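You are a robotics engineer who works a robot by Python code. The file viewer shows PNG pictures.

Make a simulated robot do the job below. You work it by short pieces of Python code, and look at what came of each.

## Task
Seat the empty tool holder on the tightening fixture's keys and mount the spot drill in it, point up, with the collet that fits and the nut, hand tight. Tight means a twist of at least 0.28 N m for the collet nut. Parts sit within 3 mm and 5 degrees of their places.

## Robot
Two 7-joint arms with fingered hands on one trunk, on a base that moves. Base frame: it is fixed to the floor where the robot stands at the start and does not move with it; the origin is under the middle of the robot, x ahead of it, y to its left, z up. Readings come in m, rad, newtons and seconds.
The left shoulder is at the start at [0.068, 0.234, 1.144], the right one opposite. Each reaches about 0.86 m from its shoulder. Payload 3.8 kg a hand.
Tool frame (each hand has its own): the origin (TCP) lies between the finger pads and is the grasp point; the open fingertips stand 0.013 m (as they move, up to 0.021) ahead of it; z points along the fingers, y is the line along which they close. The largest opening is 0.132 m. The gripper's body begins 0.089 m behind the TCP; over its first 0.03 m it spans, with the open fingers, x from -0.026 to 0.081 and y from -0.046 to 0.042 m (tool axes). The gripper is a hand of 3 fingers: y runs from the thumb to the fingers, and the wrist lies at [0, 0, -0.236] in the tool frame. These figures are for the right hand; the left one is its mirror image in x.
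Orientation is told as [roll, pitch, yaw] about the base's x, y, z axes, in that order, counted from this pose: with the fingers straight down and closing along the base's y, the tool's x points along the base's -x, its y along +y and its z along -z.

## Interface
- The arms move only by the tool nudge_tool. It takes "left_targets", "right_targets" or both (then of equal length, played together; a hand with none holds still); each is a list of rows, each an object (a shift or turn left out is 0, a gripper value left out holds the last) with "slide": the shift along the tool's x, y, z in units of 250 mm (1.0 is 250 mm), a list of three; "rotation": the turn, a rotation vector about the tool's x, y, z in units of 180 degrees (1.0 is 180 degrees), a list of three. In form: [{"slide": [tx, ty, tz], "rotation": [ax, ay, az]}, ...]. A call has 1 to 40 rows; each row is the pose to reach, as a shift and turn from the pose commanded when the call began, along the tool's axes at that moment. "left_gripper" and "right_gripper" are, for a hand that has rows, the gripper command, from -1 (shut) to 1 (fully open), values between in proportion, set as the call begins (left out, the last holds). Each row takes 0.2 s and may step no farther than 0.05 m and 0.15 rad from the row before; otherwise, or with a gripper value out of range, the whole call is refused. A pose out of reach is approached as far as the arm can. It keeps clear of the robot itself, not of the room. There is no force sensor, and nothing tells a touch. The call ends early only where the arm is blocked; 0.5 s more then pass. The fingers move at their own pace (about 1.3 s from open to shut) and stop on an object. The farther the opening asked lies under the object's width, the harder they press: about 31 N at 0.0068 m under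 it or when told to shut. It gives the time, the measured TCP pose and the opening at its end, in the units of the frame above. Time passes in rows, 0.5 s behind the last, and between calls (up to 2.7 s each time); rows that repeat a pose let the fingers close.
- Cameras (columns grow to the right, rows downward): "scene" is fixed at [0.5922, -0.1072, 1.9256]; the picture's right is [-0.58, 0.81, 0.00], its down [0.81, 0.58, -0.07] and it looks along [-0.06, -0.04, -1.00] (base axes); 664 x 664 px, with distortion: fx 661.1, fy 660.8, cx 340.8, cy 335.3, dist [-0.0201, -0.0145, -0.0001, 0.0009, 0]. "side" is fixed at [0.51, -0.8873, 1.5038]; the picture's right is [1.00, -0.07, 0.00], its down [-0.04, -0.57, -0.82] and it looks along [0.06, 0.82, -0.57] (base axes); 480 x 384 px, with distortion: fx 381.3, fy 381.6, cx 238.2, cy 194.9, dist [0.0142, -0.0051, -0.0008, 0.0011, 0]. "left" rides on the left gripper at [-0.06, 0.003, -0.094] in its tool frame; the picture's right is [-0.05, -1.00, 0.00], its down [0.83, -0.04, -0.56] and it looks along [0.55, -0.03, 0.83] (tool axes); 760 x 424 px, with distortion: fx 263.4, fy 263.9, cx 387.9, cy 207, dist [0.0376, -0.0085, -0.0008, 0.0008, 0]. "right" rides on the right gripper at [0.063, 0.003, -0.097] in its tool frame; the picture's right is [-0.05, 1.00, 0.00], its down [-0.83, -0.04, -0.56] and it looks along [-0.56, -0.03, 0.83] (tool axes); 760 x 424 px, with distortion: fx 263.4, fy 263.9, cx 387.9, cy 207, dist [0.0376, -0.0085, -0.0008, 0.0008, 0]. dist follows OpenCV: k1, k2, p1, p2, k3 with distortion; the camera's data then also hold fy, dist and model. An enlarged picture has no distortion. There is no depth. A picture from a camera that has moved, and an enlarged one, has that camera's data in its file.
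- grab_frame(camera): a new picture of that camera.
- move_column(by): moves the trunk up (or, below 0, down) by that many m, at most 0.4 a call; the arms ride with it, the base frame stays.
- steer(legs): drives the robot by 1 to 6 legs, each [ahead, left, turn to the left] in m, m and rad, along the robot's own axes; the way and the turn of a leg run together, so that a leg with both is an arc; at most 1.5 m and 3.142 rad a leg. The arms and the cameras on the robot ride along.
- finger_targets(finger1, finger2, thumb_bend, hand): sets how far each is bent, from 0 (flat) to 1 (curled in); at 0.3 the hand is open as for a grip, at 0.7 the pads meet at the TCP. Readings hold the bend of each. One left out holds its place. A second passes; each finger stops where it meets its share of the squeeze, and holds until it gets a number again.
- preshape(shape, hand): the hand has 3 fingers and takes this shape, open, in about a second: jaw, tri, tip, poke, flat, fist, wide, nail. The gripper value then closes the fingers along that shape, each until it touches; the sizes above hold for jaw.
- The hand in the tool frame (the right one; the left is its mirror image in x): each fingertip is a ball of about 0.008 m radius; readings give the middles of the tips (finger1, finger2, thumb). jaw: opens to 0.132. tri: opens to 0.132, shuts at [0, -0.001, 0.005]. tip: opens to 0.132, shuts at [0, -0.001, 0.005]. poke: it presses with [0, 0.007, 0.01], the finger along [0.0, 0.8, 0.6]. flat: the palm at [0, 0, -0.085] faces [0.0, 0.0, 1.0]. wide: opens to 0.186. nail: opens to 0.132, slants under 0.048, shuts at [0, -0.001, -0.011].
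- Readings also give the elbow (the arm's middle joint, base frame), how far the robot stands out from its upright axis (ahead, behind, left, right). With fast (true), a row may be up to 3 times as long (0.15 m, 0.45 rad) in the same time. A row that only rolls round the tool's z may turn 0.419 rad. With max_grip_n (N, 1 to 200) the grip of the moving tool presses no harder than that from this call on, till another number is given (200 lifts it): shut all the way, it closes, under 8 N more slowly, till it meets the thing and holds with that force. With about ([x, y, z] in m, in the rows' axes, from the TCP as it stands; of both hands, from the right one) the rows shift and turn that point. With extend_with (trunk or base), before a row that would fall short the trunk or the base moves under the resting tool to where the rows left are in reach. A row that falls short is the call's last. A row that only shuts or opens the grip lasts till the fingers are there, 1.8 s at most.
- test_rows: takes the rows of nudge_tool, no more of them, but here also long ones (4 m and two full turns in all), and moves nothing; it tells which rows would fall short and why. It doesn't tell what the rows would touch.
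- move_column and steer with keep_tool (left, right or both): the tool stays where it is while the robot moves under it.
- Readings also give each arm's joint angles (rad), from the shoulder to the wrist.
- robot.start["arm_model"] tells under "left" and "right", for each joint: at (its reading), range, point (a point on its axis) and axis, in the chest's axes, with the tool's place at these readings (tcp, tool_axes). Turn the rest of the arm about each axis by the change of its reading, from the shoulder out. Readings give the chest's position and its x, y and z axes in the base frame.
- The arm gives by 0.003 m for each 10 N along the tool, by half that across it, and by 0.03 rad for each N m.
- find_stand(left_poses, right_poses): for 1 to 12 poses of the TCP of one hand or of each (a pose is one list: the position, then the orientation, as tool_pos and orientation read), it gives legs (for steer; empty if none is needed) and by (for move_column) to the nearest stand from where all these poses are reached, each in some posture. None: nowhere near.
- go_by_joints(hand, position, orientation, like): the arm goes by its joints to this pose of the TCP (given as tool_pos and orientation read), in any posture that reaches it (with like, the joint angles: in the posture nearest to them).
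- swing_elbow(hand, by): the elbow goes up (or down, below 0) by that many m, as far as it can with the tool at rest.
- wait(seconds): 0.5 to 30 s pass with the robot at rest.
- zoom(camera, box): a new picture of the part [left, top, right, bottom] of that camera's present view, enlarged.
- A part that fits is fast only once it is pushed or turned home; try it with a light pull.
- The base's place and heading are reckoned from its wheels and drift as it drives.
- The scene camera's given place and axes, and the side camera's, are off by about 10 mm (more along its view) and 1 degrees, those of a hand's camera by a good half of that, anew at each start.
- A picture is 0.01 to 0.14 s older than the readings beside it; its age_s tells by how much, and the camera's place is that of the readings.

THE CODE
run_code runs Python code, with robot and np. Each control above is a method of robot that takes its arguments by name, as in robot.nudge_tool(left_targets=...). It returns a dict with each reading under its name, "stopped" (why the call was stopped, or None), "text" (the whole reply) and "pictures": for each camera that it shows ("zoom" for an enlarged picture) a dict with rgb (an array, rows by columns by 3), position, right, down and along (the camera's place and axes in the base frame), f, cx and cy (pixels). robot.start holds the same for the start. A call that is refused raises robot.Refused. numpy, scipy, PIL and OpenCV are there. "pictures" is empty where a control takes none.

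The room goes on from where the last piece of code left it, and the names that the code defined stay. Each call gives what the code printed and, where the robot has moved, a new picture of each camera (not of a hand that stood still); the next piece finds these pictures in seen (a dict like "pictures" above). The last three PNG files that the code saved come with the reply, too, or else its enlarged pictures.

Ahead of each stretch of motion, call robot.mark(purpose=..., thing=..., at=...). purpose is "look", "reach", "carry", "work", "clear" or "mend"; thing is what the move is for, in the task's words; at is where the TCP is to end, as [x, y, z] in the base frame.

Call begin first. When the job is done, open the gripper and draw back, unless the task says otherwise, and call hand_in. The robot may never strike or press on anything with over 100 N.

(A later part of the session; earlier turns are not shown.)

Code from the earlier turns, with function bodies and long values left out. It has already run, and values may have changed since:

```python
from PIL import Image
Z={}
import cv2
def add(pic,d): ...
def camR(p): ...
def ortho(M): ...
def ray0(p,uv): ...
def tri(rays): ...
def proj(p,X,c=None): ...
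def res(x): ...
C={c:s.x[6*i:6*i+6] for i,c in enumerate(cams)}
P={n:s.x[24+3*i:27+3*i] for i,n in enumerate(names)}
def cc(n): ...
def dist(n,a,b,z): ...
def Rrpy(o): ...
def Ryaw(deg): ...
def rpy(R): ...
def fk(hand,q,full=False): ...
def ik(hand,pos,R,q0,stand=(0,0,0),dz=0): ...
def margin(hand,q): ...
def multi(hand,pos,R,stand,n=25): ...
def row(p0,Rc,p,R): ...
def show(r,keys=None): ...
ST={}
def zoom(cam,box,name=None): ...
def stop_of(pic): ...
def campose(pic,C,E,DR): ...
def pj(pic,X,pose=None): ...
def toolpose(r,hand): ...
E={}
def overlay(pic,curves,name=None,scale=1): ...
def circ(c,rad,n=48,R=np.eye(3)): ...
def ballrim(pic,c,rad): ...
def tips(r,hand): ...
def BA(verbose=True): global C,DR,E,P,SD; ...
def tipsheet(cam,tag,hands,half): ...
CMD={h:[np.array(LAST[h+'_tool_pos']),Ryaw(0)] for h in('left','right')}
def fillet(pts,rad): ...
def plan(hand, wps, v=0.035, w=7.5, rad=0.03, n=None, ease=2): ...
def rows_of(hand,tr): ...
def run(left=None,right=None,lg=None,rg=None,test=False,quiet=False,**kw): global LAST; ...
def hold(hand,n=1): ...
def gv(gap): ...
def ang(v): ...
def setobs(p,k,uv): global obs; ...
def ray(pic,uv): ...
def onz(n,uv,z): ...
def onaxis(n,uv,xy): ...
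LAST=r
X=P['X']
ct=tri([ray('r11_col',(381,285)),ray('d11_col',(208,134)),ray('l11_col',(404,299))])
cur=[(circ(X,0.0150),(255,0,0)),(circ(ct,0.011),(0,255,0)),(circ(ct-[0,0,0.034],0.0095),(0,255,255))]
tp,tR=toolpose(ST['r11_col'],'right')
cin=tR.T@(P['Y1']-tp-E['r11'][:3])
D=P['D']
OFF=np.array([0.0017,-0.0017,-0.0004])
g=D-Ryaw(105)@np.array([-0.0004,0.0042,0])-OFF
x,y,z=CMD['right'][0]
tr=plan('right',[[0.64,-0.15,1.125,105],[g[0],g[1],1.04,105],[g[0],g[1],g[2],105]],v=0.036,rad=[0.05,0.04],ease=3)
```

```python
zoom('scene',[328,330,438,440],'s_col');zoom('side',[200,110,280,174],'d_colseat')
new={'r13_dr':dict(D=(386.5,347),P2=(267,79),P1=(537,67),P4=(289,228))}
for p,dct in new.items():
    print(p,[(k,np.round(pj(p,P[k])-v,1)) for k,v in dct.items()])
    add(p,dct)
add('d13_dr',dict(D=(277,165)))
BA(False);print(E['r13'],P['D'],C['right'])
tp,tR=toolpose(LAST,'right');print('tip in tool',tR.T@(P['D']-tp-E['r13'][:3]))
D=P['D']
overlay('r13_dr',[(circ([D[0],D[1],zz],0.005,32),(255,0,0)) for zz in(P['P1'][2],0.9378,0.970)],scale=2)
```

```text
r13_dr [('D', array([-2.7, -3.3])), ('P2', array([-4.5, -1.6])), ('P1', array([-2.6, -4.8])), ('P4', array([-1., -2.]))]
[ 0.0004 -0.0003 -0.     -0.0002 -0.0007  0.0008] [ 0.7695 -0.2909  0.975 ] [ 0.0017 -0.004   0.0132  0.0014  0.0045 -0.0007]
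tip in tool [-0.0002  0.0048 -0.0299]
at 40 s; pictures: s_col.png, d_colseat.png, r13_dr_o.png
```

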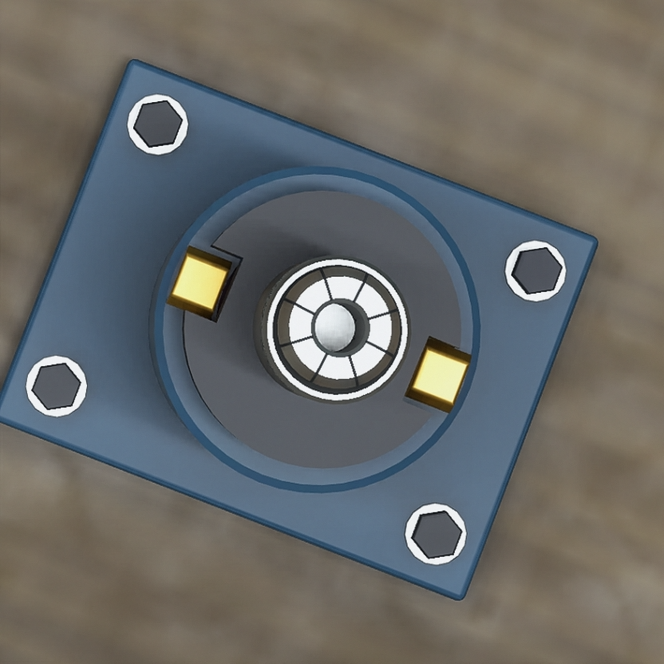

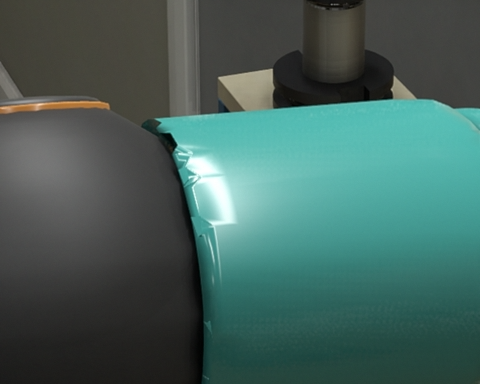

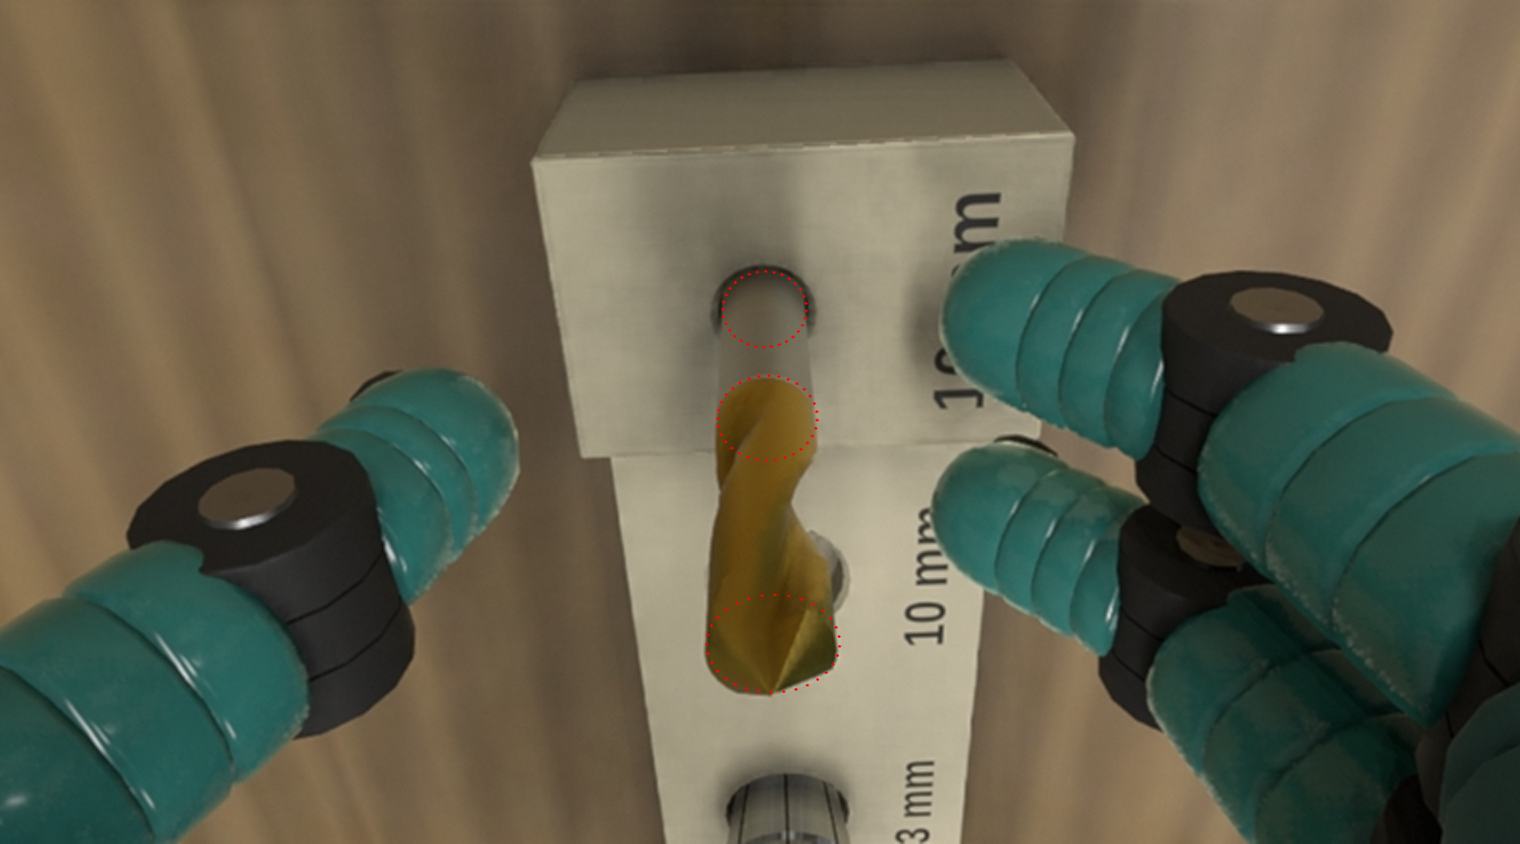

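```python
r=robot.finger_targets(finger1=0.70,finger2=0.70,thumb_bend=0.705,hand='right');LAST=r;show(r,['right_f','right_b','right_t','stop','clock'])
zoom('right',[320,140,460,280],'r14_dr');zoom('side',[295,205,375,269],'d14_dr');
```

```text
stopped None
clock 41.7
right_tool_pos [0.7739, -0.2896, 0.9457]
right_finger_gap 0.0122
right_bend [0.65, 0.66, 0.69]
right_fingertips [[0.0118, 0.0152, 0.0066], [-0.0117, 0.0139, 0.006], [0.0007, -0.009, 0.0042]]
at 42 s; pictures: scene, right, side, r14_dr.png, d14_dr.png
```

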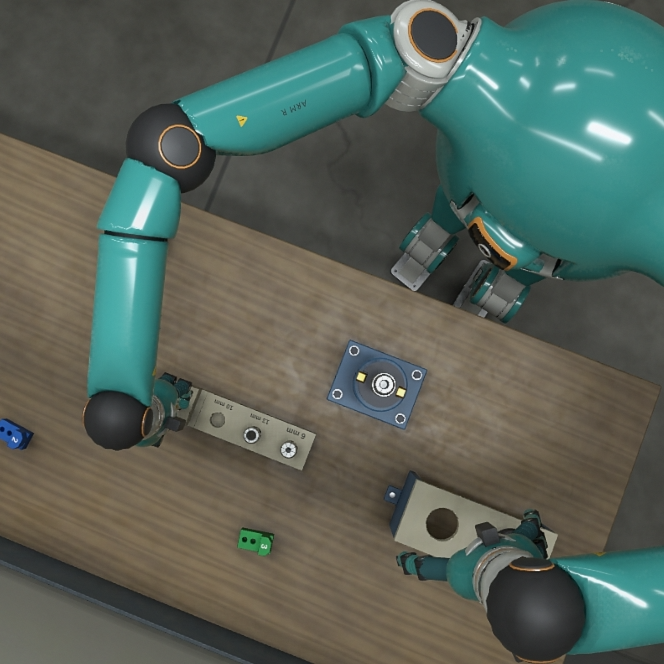

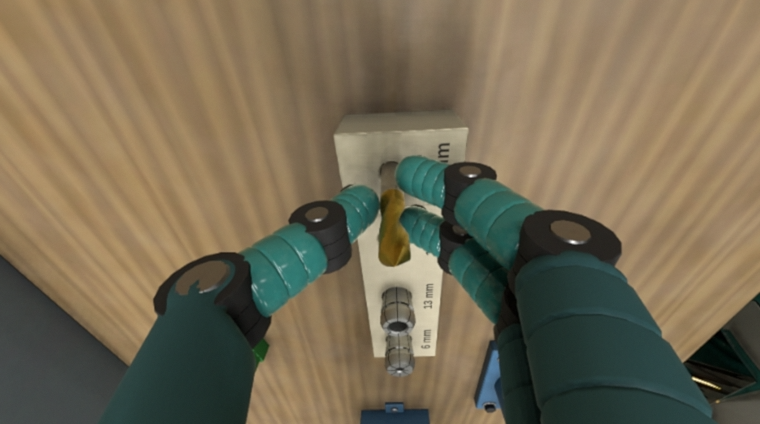

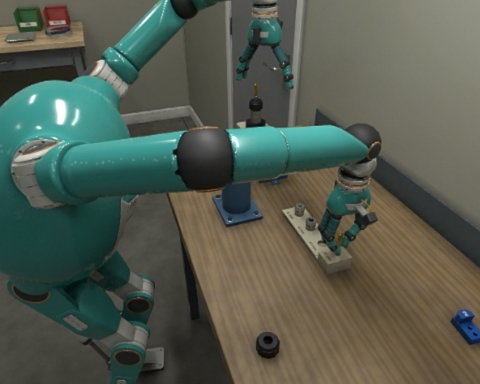

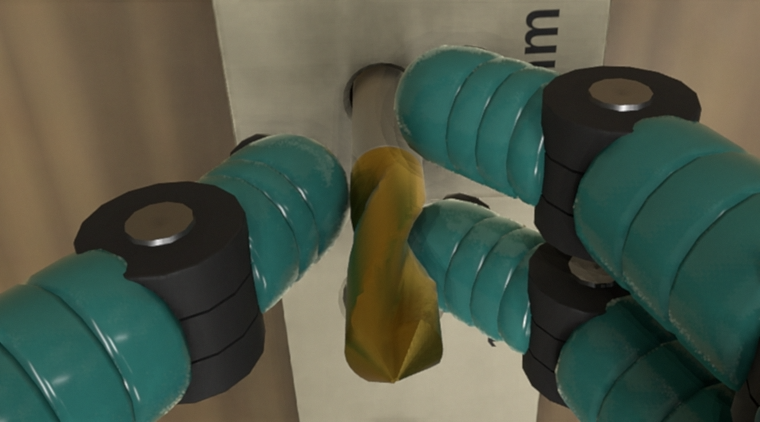

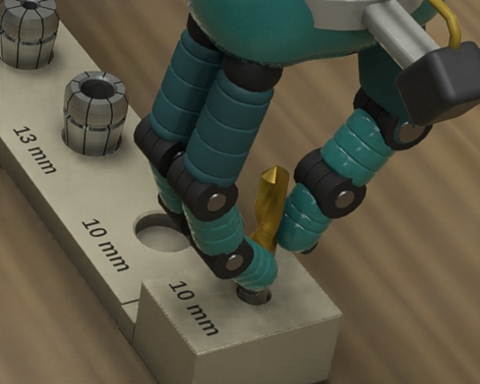

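```python
r=robot.grab_frame(camera='right');print(r['text']);print([k for k in r])
zoom('right',[320,140,460,280],'r15_dr');zoom('side',[295,205,375,269],'d15_dr');
```

```text
taken
['stopped', 'text', 'taken', 'pictures']
at 42 s; pictures: r15_dr.png, d15_dr.png
```

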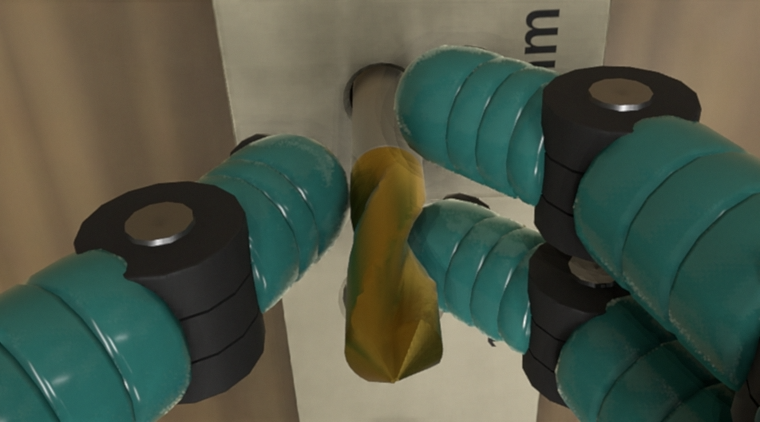

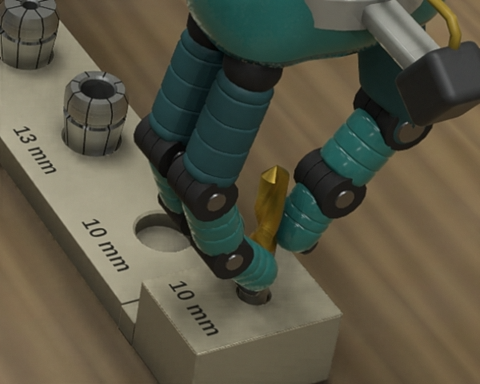

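```python
tp,tR=toolpose(LAST,'right')
def W(v): return tp+tR@np.array(v)
cur=[(ballrim('r15_dr',t,rr),(255,0,0)) for t,rr in zip(tips(LAST,'right'),(0.0078,0.0078,0.0088))]
cur+=[(circ(W([-0.0002,0.0056,zz]),0.005,32),(0,255,0)) for zz in(0.0323,0.0075,-0.0245)]
overlay('r15_dr',cur,scale=2)
overlay('d15_dr',[(ballrim('d15_dr',t,rr),(255,0,0)) for t,rr in zip(tips(LAST,'right'),(0.0078,0.0078,0.0088))]+cur[3:],scale=3)
print(LAST['text'])
```

```text
clock: 41.7
left_tool_pos: [0.6557, 0.1091, 1.1703]
left_orientation: [-0.021, -0.028, 0.873]
left_finger_gap: 0.1305
left_shape: jaw
left_bend: [0.3, 0.3, 0.31]
left_fingertips: [[-0.0121, 0.0744, 0.005], [0.0119, 0.0742, 0.0048], [0.0005, -0.0747, 0.0038]]
left_joint angles: [2.522, 1.042, -1.616, 1.405, -1.014, 1.759, 0.197]
left_elbow: [0.449, 0.3177, 1.3325]
right_tool_pos: [0.7739, -0.2896, 0.9457]
right_orientation: [-0.002, -0.001, 1.835]
right_finger_gap: 0.0122
right_shape: fingers
right_bend: [0.65, 0.66, 0.69]
right_fingertips: [[0.0118, 0.0152, 0.0066], [-0.0117, 0.0139, 0.006], [0.0007, -0.009, 0.0042]]
right_joint angles: [2.154, 0.983, -1.88, 1.136, -1.094, 1.361, 0.229]
right_elbow: [0.4982, -0.4053, 1.2287]
trunk travel left (down, up): [-0.421, 0.061]
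robot x, y, heading: [0.1511, -0.0383, 0.004]
stands out: [0.681, 0.28, 0.432, 0.444]
chest position: [0.174, -0.0391, 1.123]
chest axes: [[0.9335, 0.0008, -0.3587], [-0.0009, 1.0, 0.0], [0.3587, 0.0003, 0.9335]]
at 42 s; pictures: r15_dr_o.png, d15_dr_o.png
```

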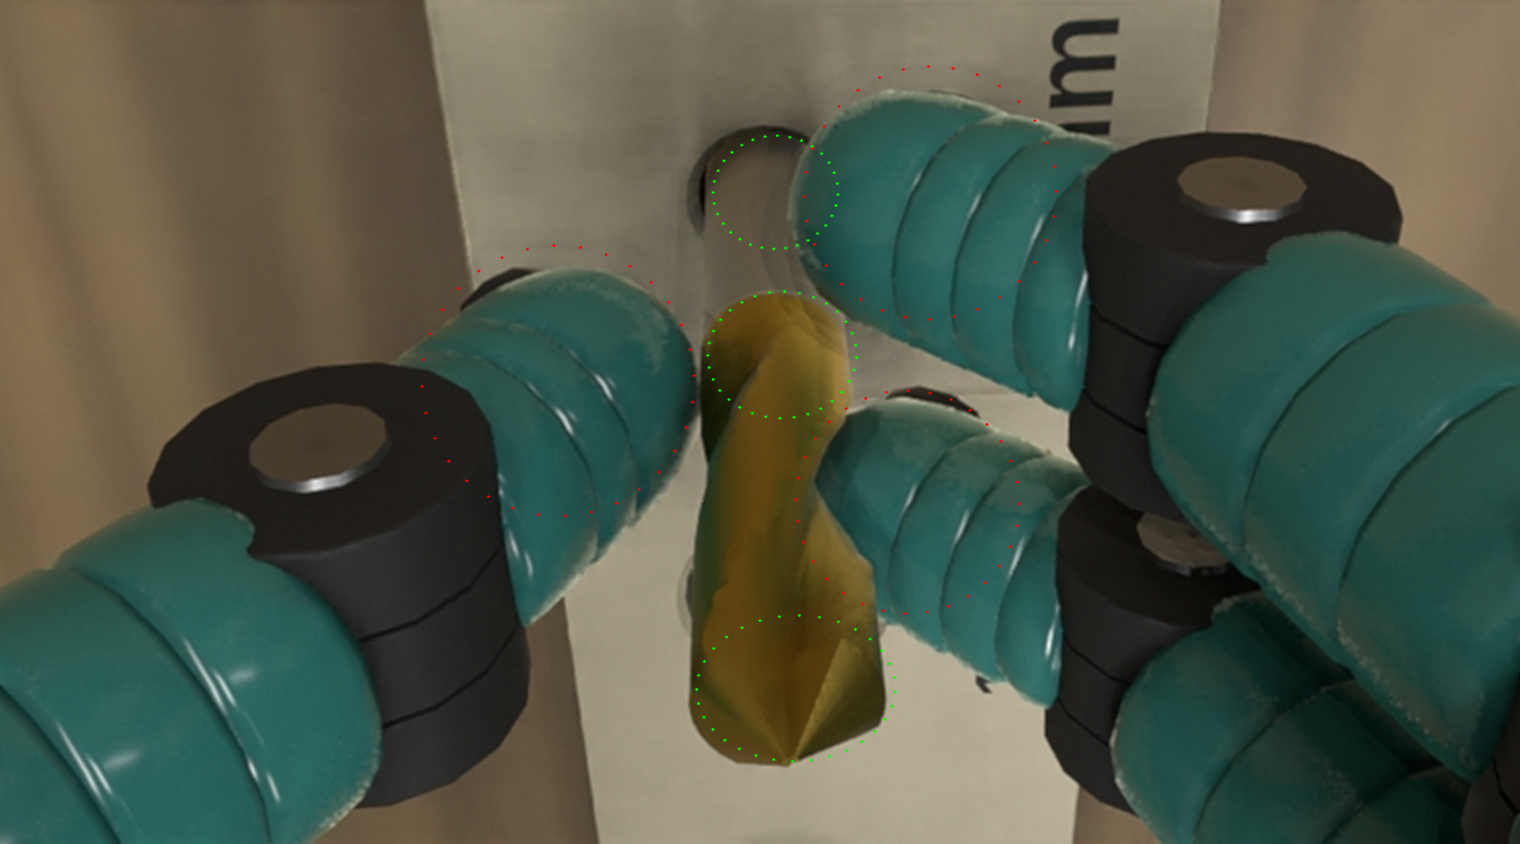

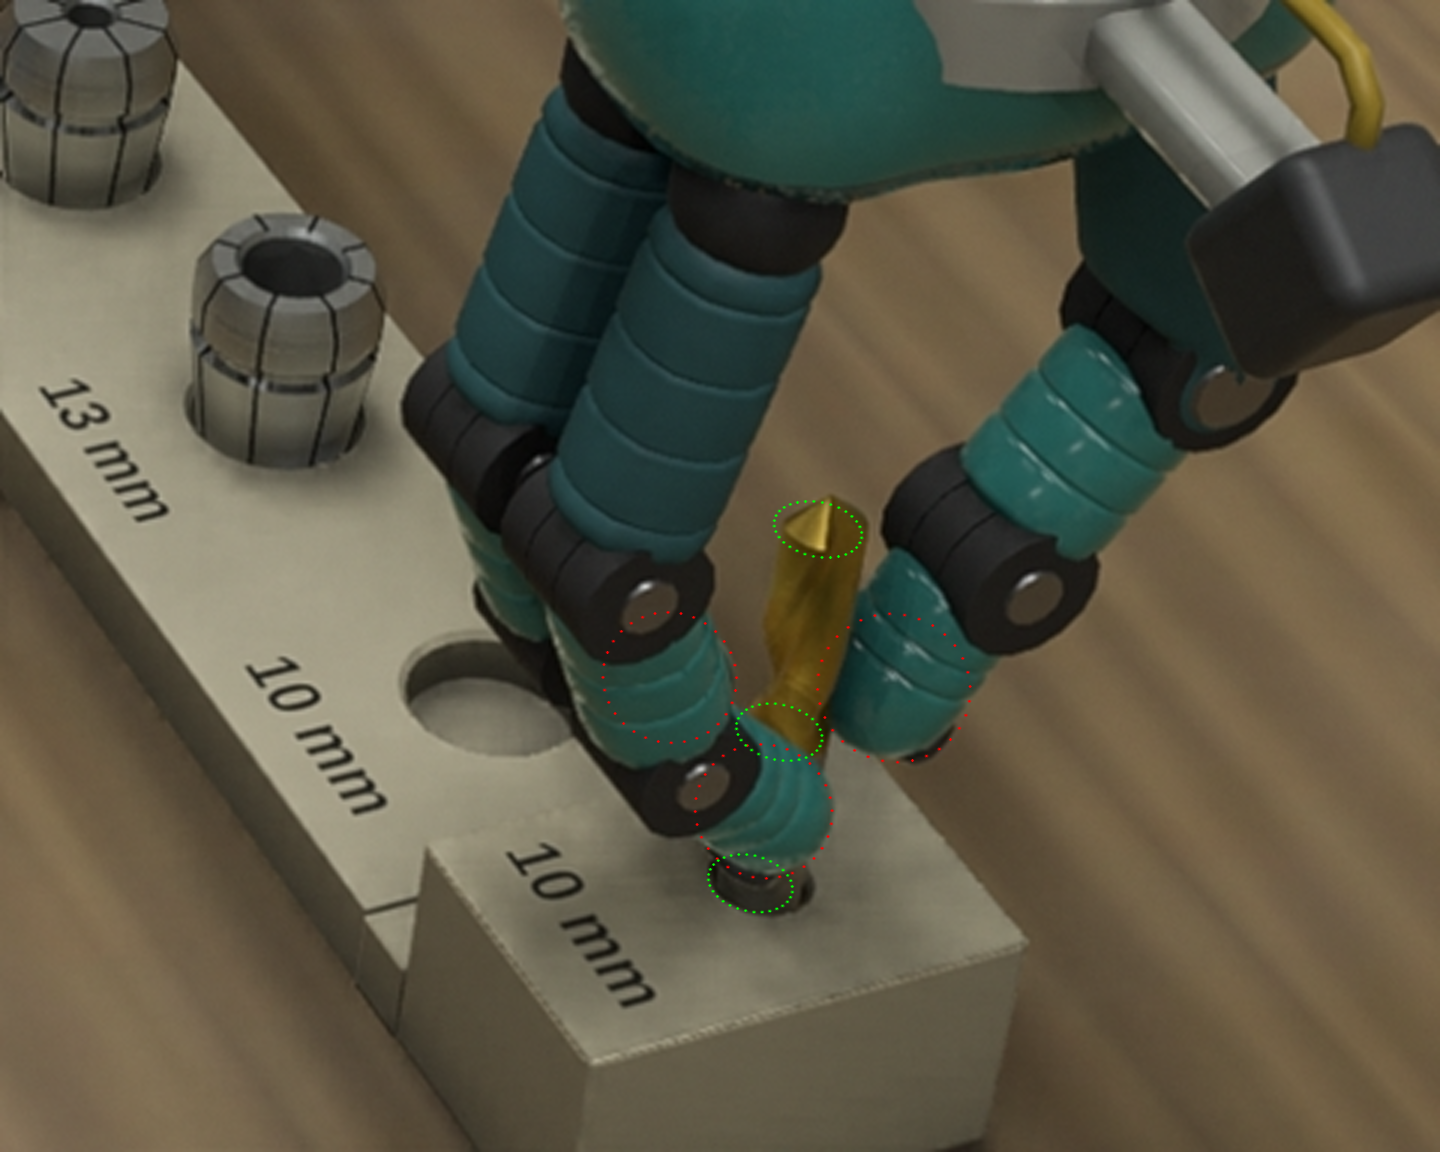

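```python
r=robot.wait(seconds=0.6);LAST=r;show(r,['right_f','right_b','right_t','stop','clock'])
zoom('right',[320,140,460,280],'r16_dr');zoom('side',[295,205,375,269],'d16_dr');
```

```text
stopped None
clock 42.3
right_tool_pos [0.7739, -0.2896, 0.9456]
right_finger_gap 0.0068
right_bend [0.69, 0.7, 0.7]
right_fingertips [[0.012, 0.0088, 0.0056], [-0.0123, 0.0075, 0.0055], [0.0007, -0.009, 0.0042]]
at 42 s; pictures: scene, right, side, r16_dr.png, d16_dr.png
```

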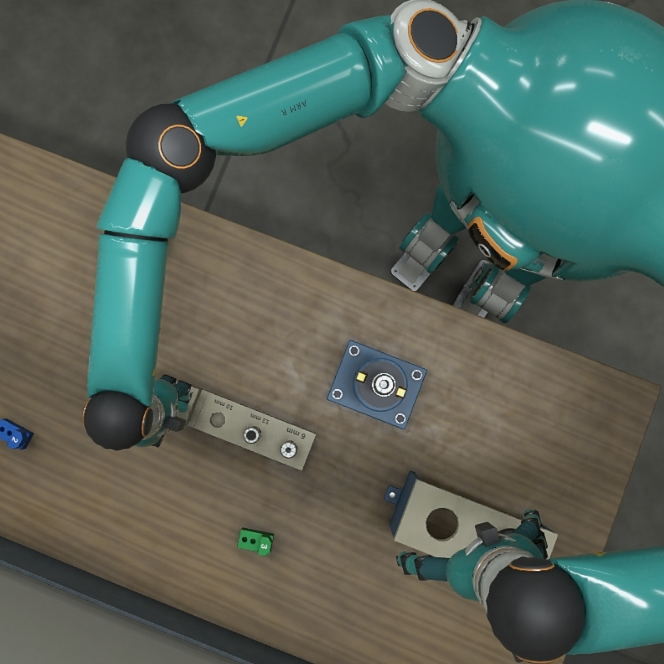

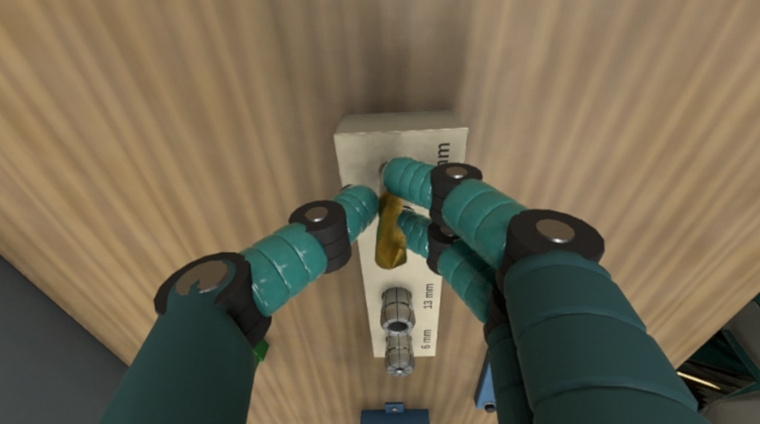

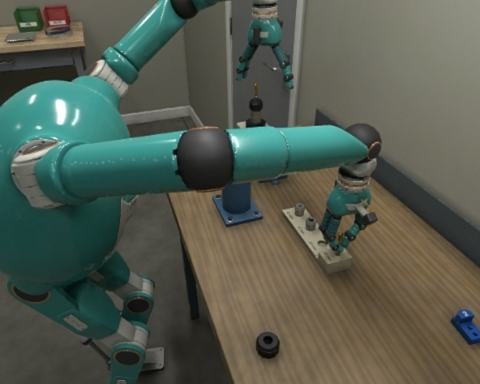

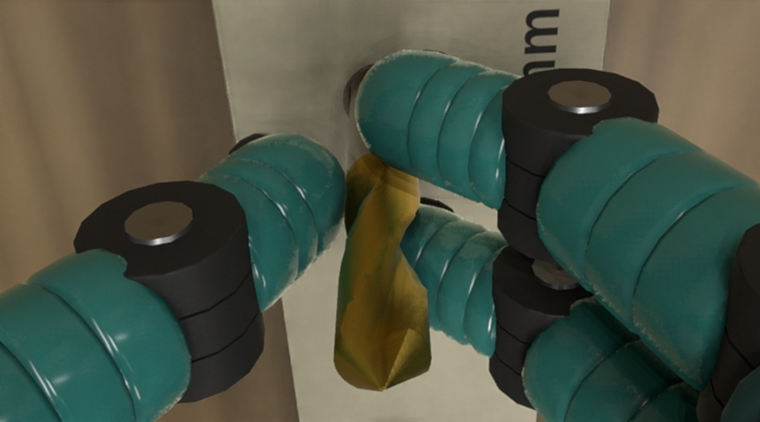

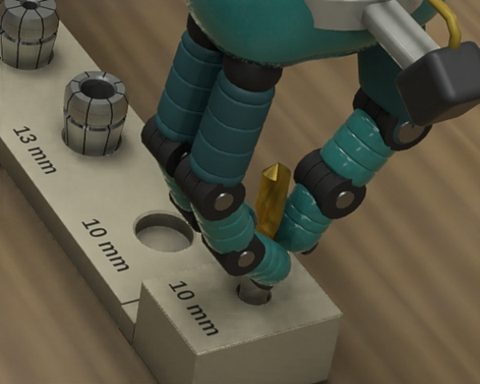

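```python
r=robot.finger_targets(thumb_bend=0.714,hand='right');LAST=r;show(r,['right_f','right_b','right_t','stop','clock'])
zoom('right',[320,140,460,280],'r17_dr')
robot.mark(purpose='carry',thing='spot drill',at=[0.5685,-0.065,1.102])
x,y,z=CMD['right'][0]
run(right=np.array([[x,y,z+dz,105] for dz in(0.002,0.007,0.013,0.016)]))
zoom('right',[320,140,460,280],'r18_dr');zoom('side',[295,205,375,269],'d18_dr');
```

```text
stopped None
clock 43.6
right_tool_pos [0.7739, -0.2895, 0.9457]
right_finger_gap 0.0049
right_bend [0.7, 0.7, 0.7]
right_fingertips [[0.0124, 0.0083, 0.0064], [-0.0119, 0.0075, 0.0063], [-0.0007, -0.008, 0.0045]]
right cmd [ 0.7722 -0.2886  0.9615] 105.0 meas [0.7725, -0.2879, 0.9611] [ -0.11  -0.06 105.14] gap 0.0046 tips [[0.0128, 0.008, 0.0053], [-0.012, 0.0108, 0.0065], [-0.0007, -0.008, 0.0045]] bend [0.7, 0.69, 0.7] q [2.176, 0.986, -1.871, 1.127, -1.089, 1.395, 0.225]
stopped: None clock 44.9
at 45 s; pictures: scene, right, side, r17_dr.png, r18_dr.png, d18_dr.png
```

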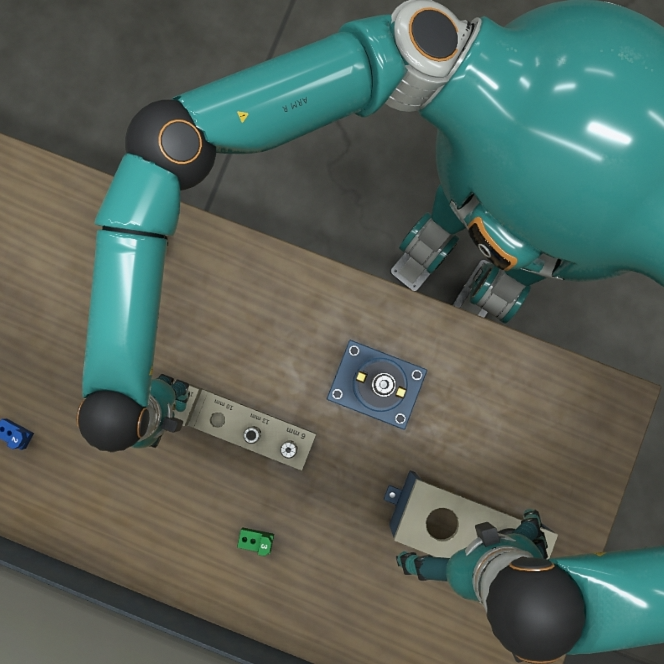

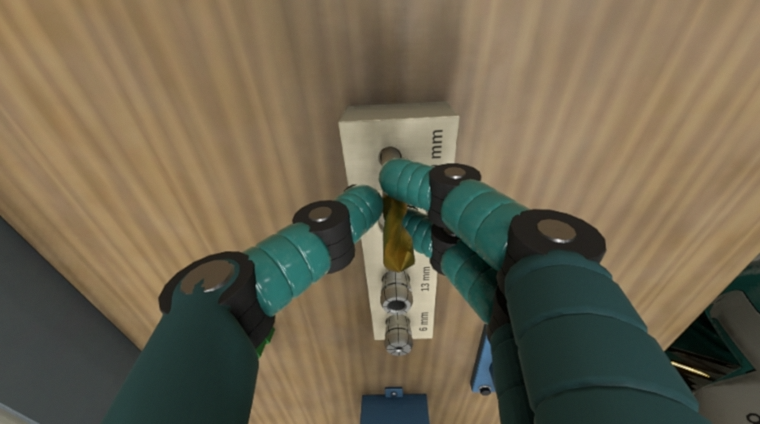

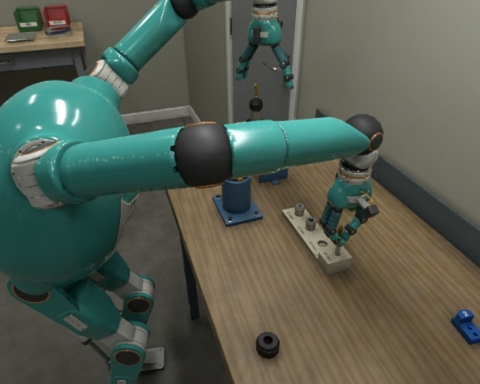

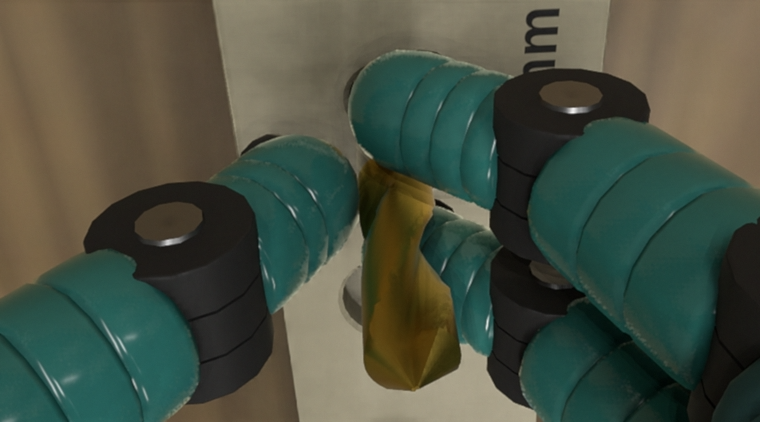

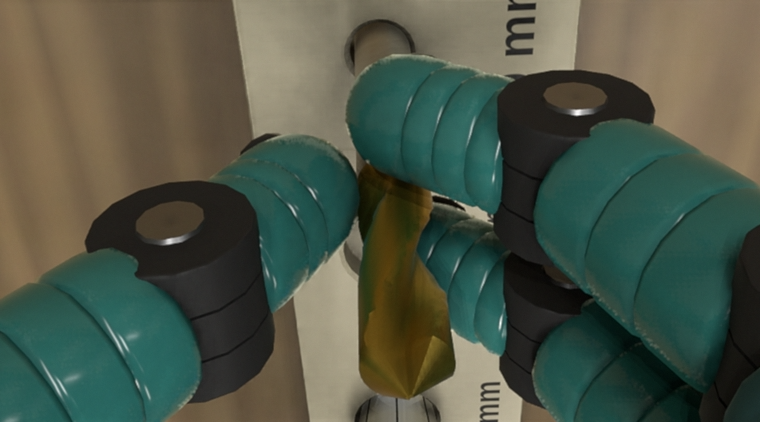

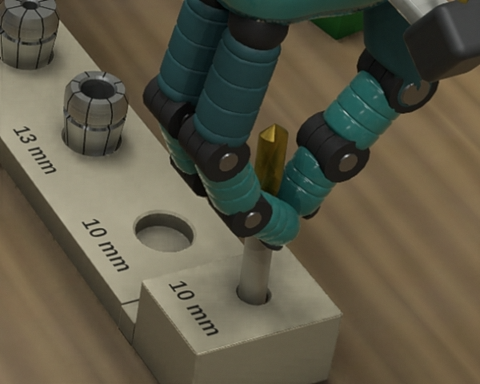

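```python
add('r18_dr',{});
tip=tri([ray('r18_dr',(408,399)),ray('d18_dr',(276,124))]);tp,tR=toolpose(LAST,'right')
print('tip',tip,'moved',tip-P['D'],'in tool',tR.T@(tip-tp))
print('hole in r18',pj('r18_dr',[P['D'][0],P['D'][1],P['P1'][2]]), 'hole in d18',pj('d18_dr',[P['D'][0],P['D'][1],P['P1'][2]]))
for nm,uv in(('r16_dr',(383,391)),('r17_dr',(413,391)),('r18_dr',(408,399))):
    tp_,tR_=toolpose(ST[nm],'right');print(nm,tR_.T@(onz(nm,uv,tp_[2]+0.0297)-tp_))
zoom('side',[310,215,370,263],'d18b');zoom('scene',[120,340,230,450],'s18');zoom('right',[325,130,451,275],'r18b')
```

```text
tip [ 0.7668 -0.2899  0.9924] moved [-0.0027  0.001   0.0174] in tool [ 0.0004  0.0059 -0.0314]
hole in r18 [378.5371  57.647 ] hole in d18 [252.344  294.5624]
r16_dr [-0.0014  0.004  -0.0297]
r17_dr [-0.0014  0.0069 -0.0297]
r18_dr [-0.0007  0.006  -0.0297]
at 45 s; pictures: d18b.png, s18.png, r18b.png
```

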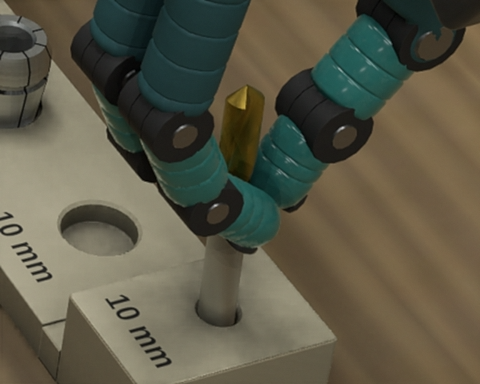

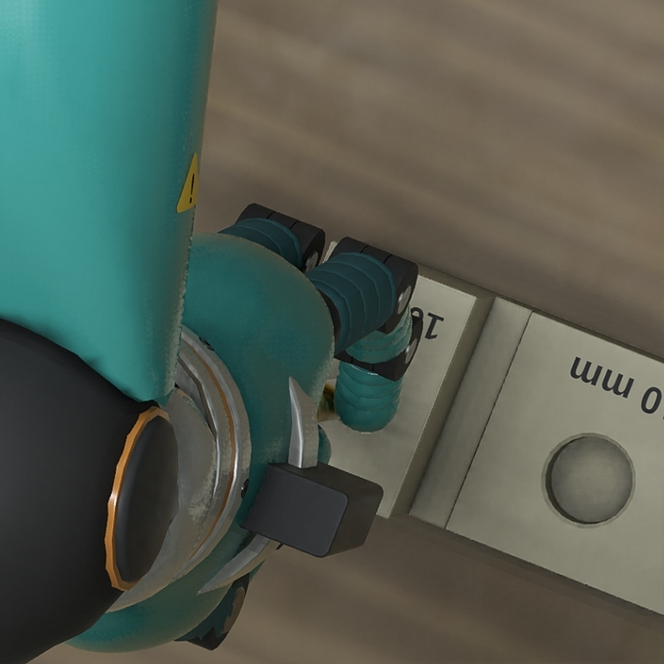

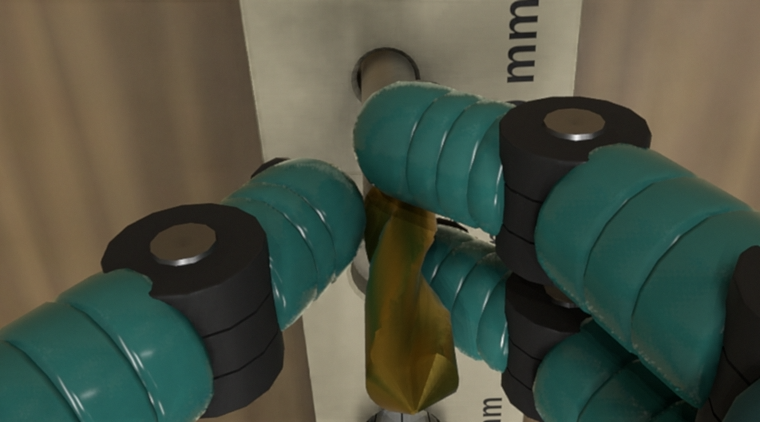

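```python
x,y,z=CMD['right'][0];x+=0.0008;y-=0.0003
run(right=np.array([[x,y,z+dz,105] for dz in(0.002,0.007,0.014,0.020,0.023)]))
zoom('right',[320,140,460,280],'r19_dr');zoom('side',[295,200,375,264],'d19_dr');
```

```text
right cmd [ 0.773  -0.2889  0.9845] 105.0 meas [0.7735, -0.2882, 0.9848] [ -0.23  -0.06 105.14] gap 0.0046 tips [[0.0126, 0.0078, 0.0038], [-0.012, 0.0108, 0.0065], [-0.0007, -0.008, 0.0045]] bend [0.7, 0.69, 0.7] q [2.187, 0.981, -1.854, 1.096, -1.084, 1.438, 0.211]
stopped: None clock 46.3
at 46 s; pictures: scene, right, side, r19_dr.png, d19_dr.png
```

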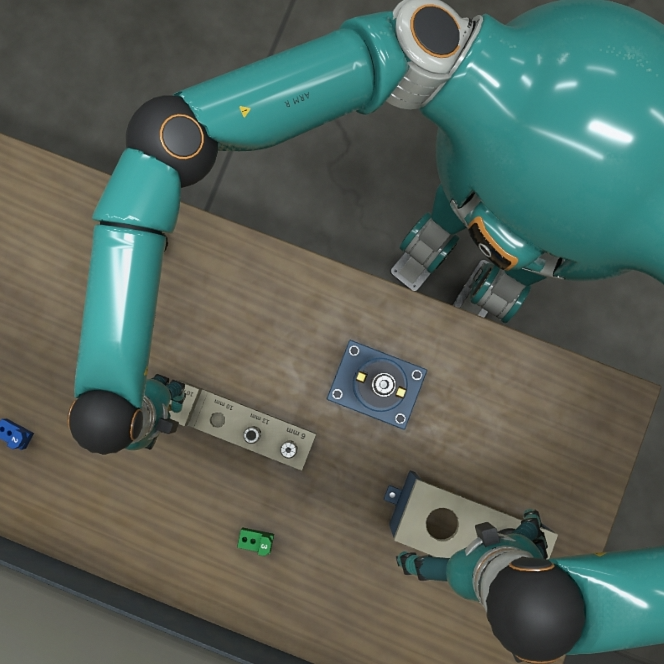

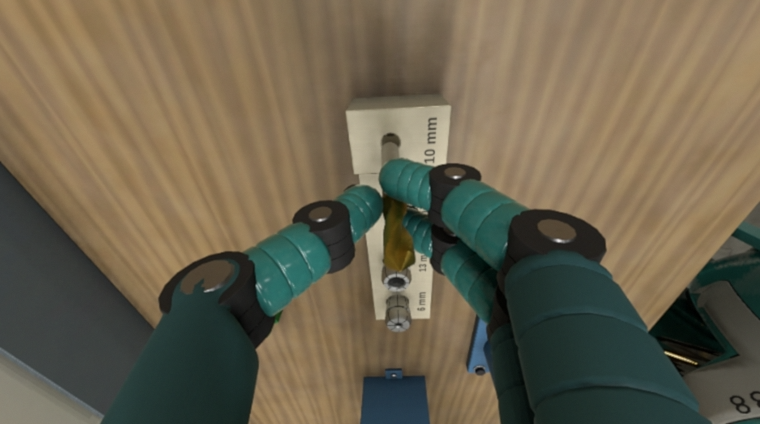

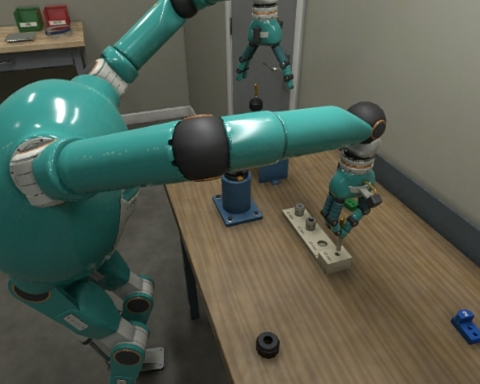

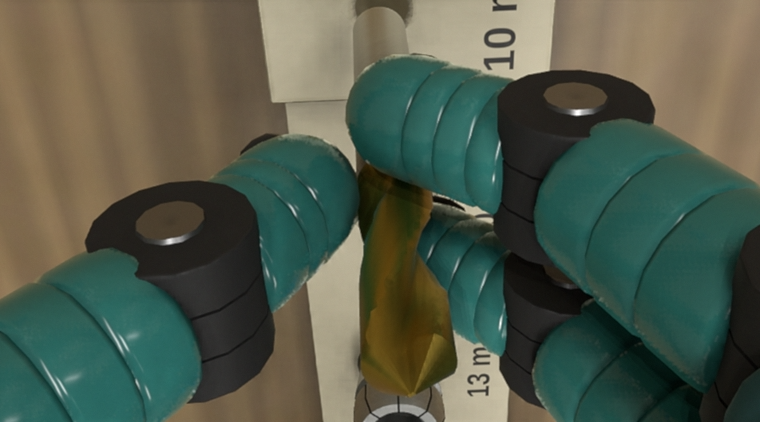

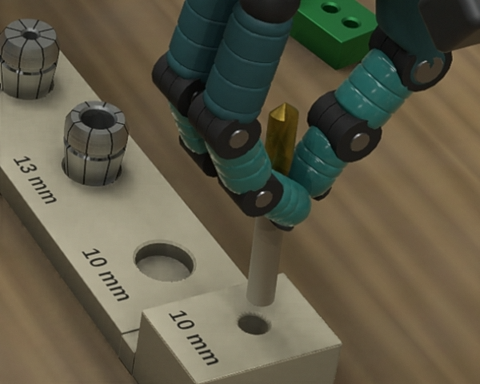

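```python
X=P['X'];t=X-Ryaw(105)@np.array([-0.0005,0.0058,0])-np.array([-0.0008,-0.0003,0])
x,y,z=CMD['right'][0]
tr=plan('right',[[x-0.005,y+0.005,1.04,105],[0.67,-0.175,1.158,105],[t[0],t[1],1.158,105],[t[0],t[1],1.141,105]],v=0.027,rad=[0.04,0.06,0.02],ease=4);print(len(tr),tr[-1])
run(right=tr)
zoom('right',[320,110,460,280],'r20_dr');zoom('side',[195,100,275,164],'d20_dr');zoom('left',[352,285,478,355],'l20_dr');
```

```text
19 [  0.5709  -0.0644   1.141  105.    ]
right cmd [ 0.5709 -0.0644  1.141 ] 105.0 meas [0.5702, -0.0635, 1.1423] [  0.34  -0.11 105.02] gap 0.0046 tips [[0.0126, 0.0078, 0.0038], [-0.012, 0.0108, 0.0065], [-0.0007, -0.008, 0.0045]] bend [0.7, 0.69, 0.7] q [2.679, 0.852, -1.738, 1.606, -0.803, 1.529, 0.923]
stopped: None clock 50.3
at 50 s; pictures: scene, right, side, r20_dr.png, d20_dr.png, l20_dr.png
```

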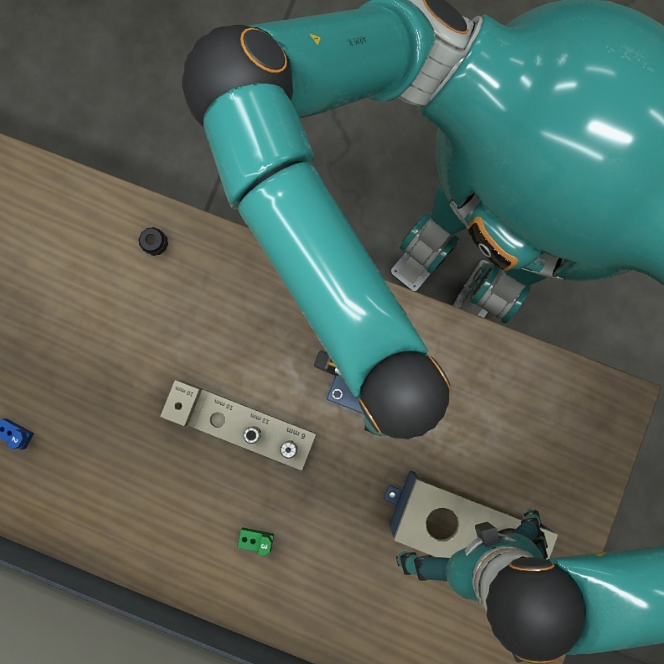

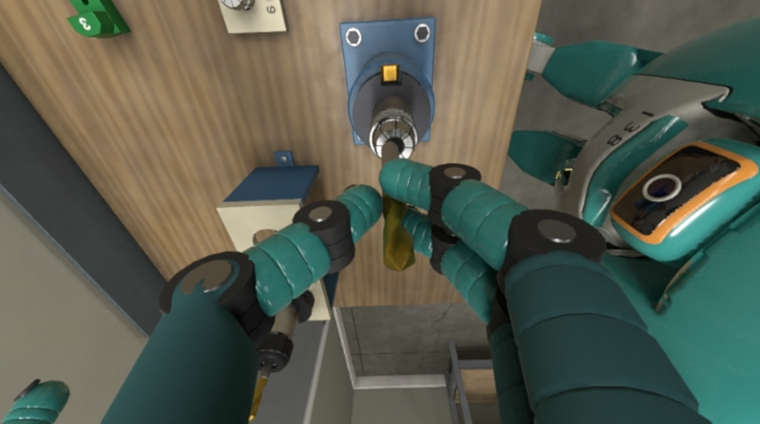

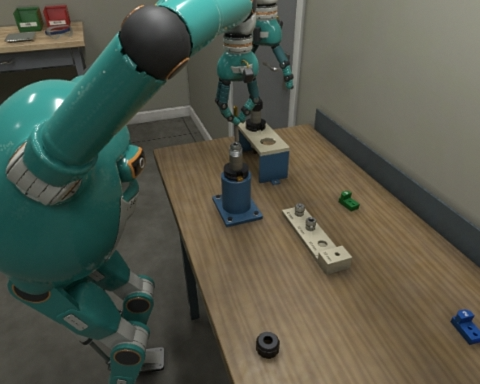

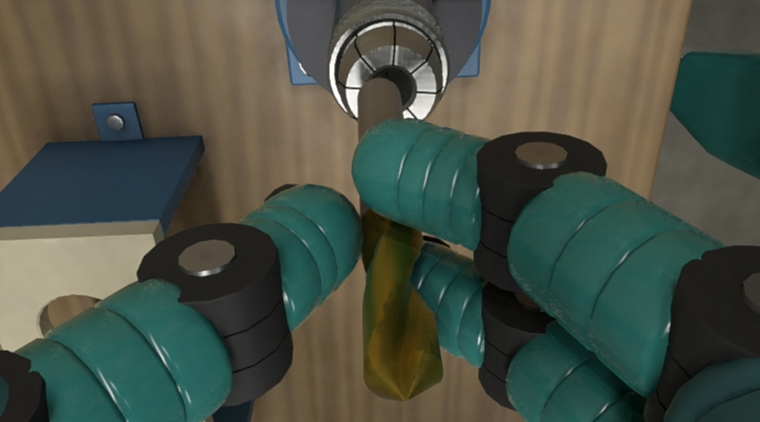

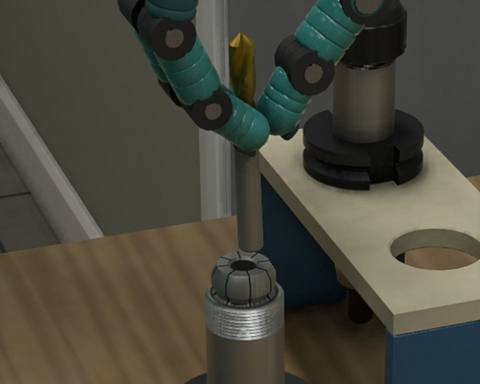

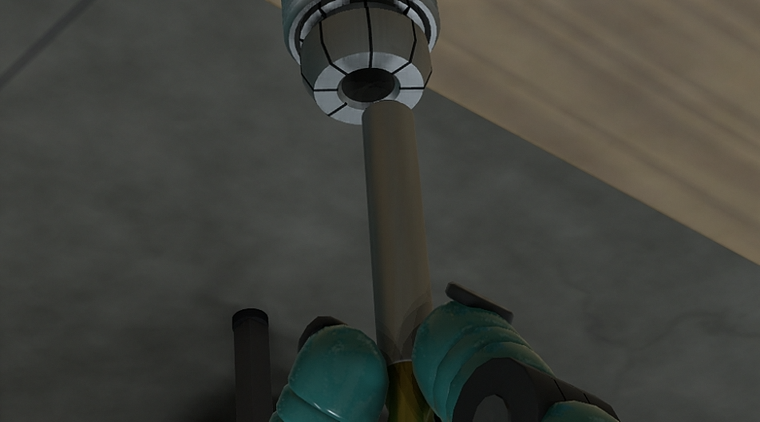

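```python
zoom('right',[330,100,456,170],'r20b')
def crop(pic,box,sc,name,grid=10,gain=1.0):
    im=np.clip(Z[pic]['rgb'].astype(float)*gain,0,255).astype(np.uint8)[box[1]:box[3],box[0]:box[2]]
    im=cv2.resize(im,None,fx=sc,fy=sc,interpolation=cv2.INTER_CUBIC)
    for u in range((box[0]//grid+1)*grid,box[2],grid):
        xx=int((u-box[0]+0.5)*sc);cv2.line(im,(xx,0),(xx,8),(255,255,0),1)
        if u%(2*grid)==0: cv2.putText(im,str(u),(xx-12,20),0,0.4,(255,255,0),1)
    for v in range((box[1]//grid+1)*grid,box[3],grid):
        yy=int((v-box[1]+0.5)*sc);cv2.line(im,(0,yy),(8,yy),(255,255,0),1)
        if v%(2*grid)==0: cv2.putText(im,str(v),(10,yy+4),0,0.4,(255,255,0),1)
    Image.fromarray(im).save(name+'.png')
crop('d20_dr',(190,20,300,310),4,'c1',gain=1.6);crop('l20_dr',(290,20,470,420),3,'c2',gain=1.6);crop('r20b',(280,100,480,340),4,'c3',gain=1.2)
```

```text
at 50 s; pictures: c1.png, c2.png, c3.png
```

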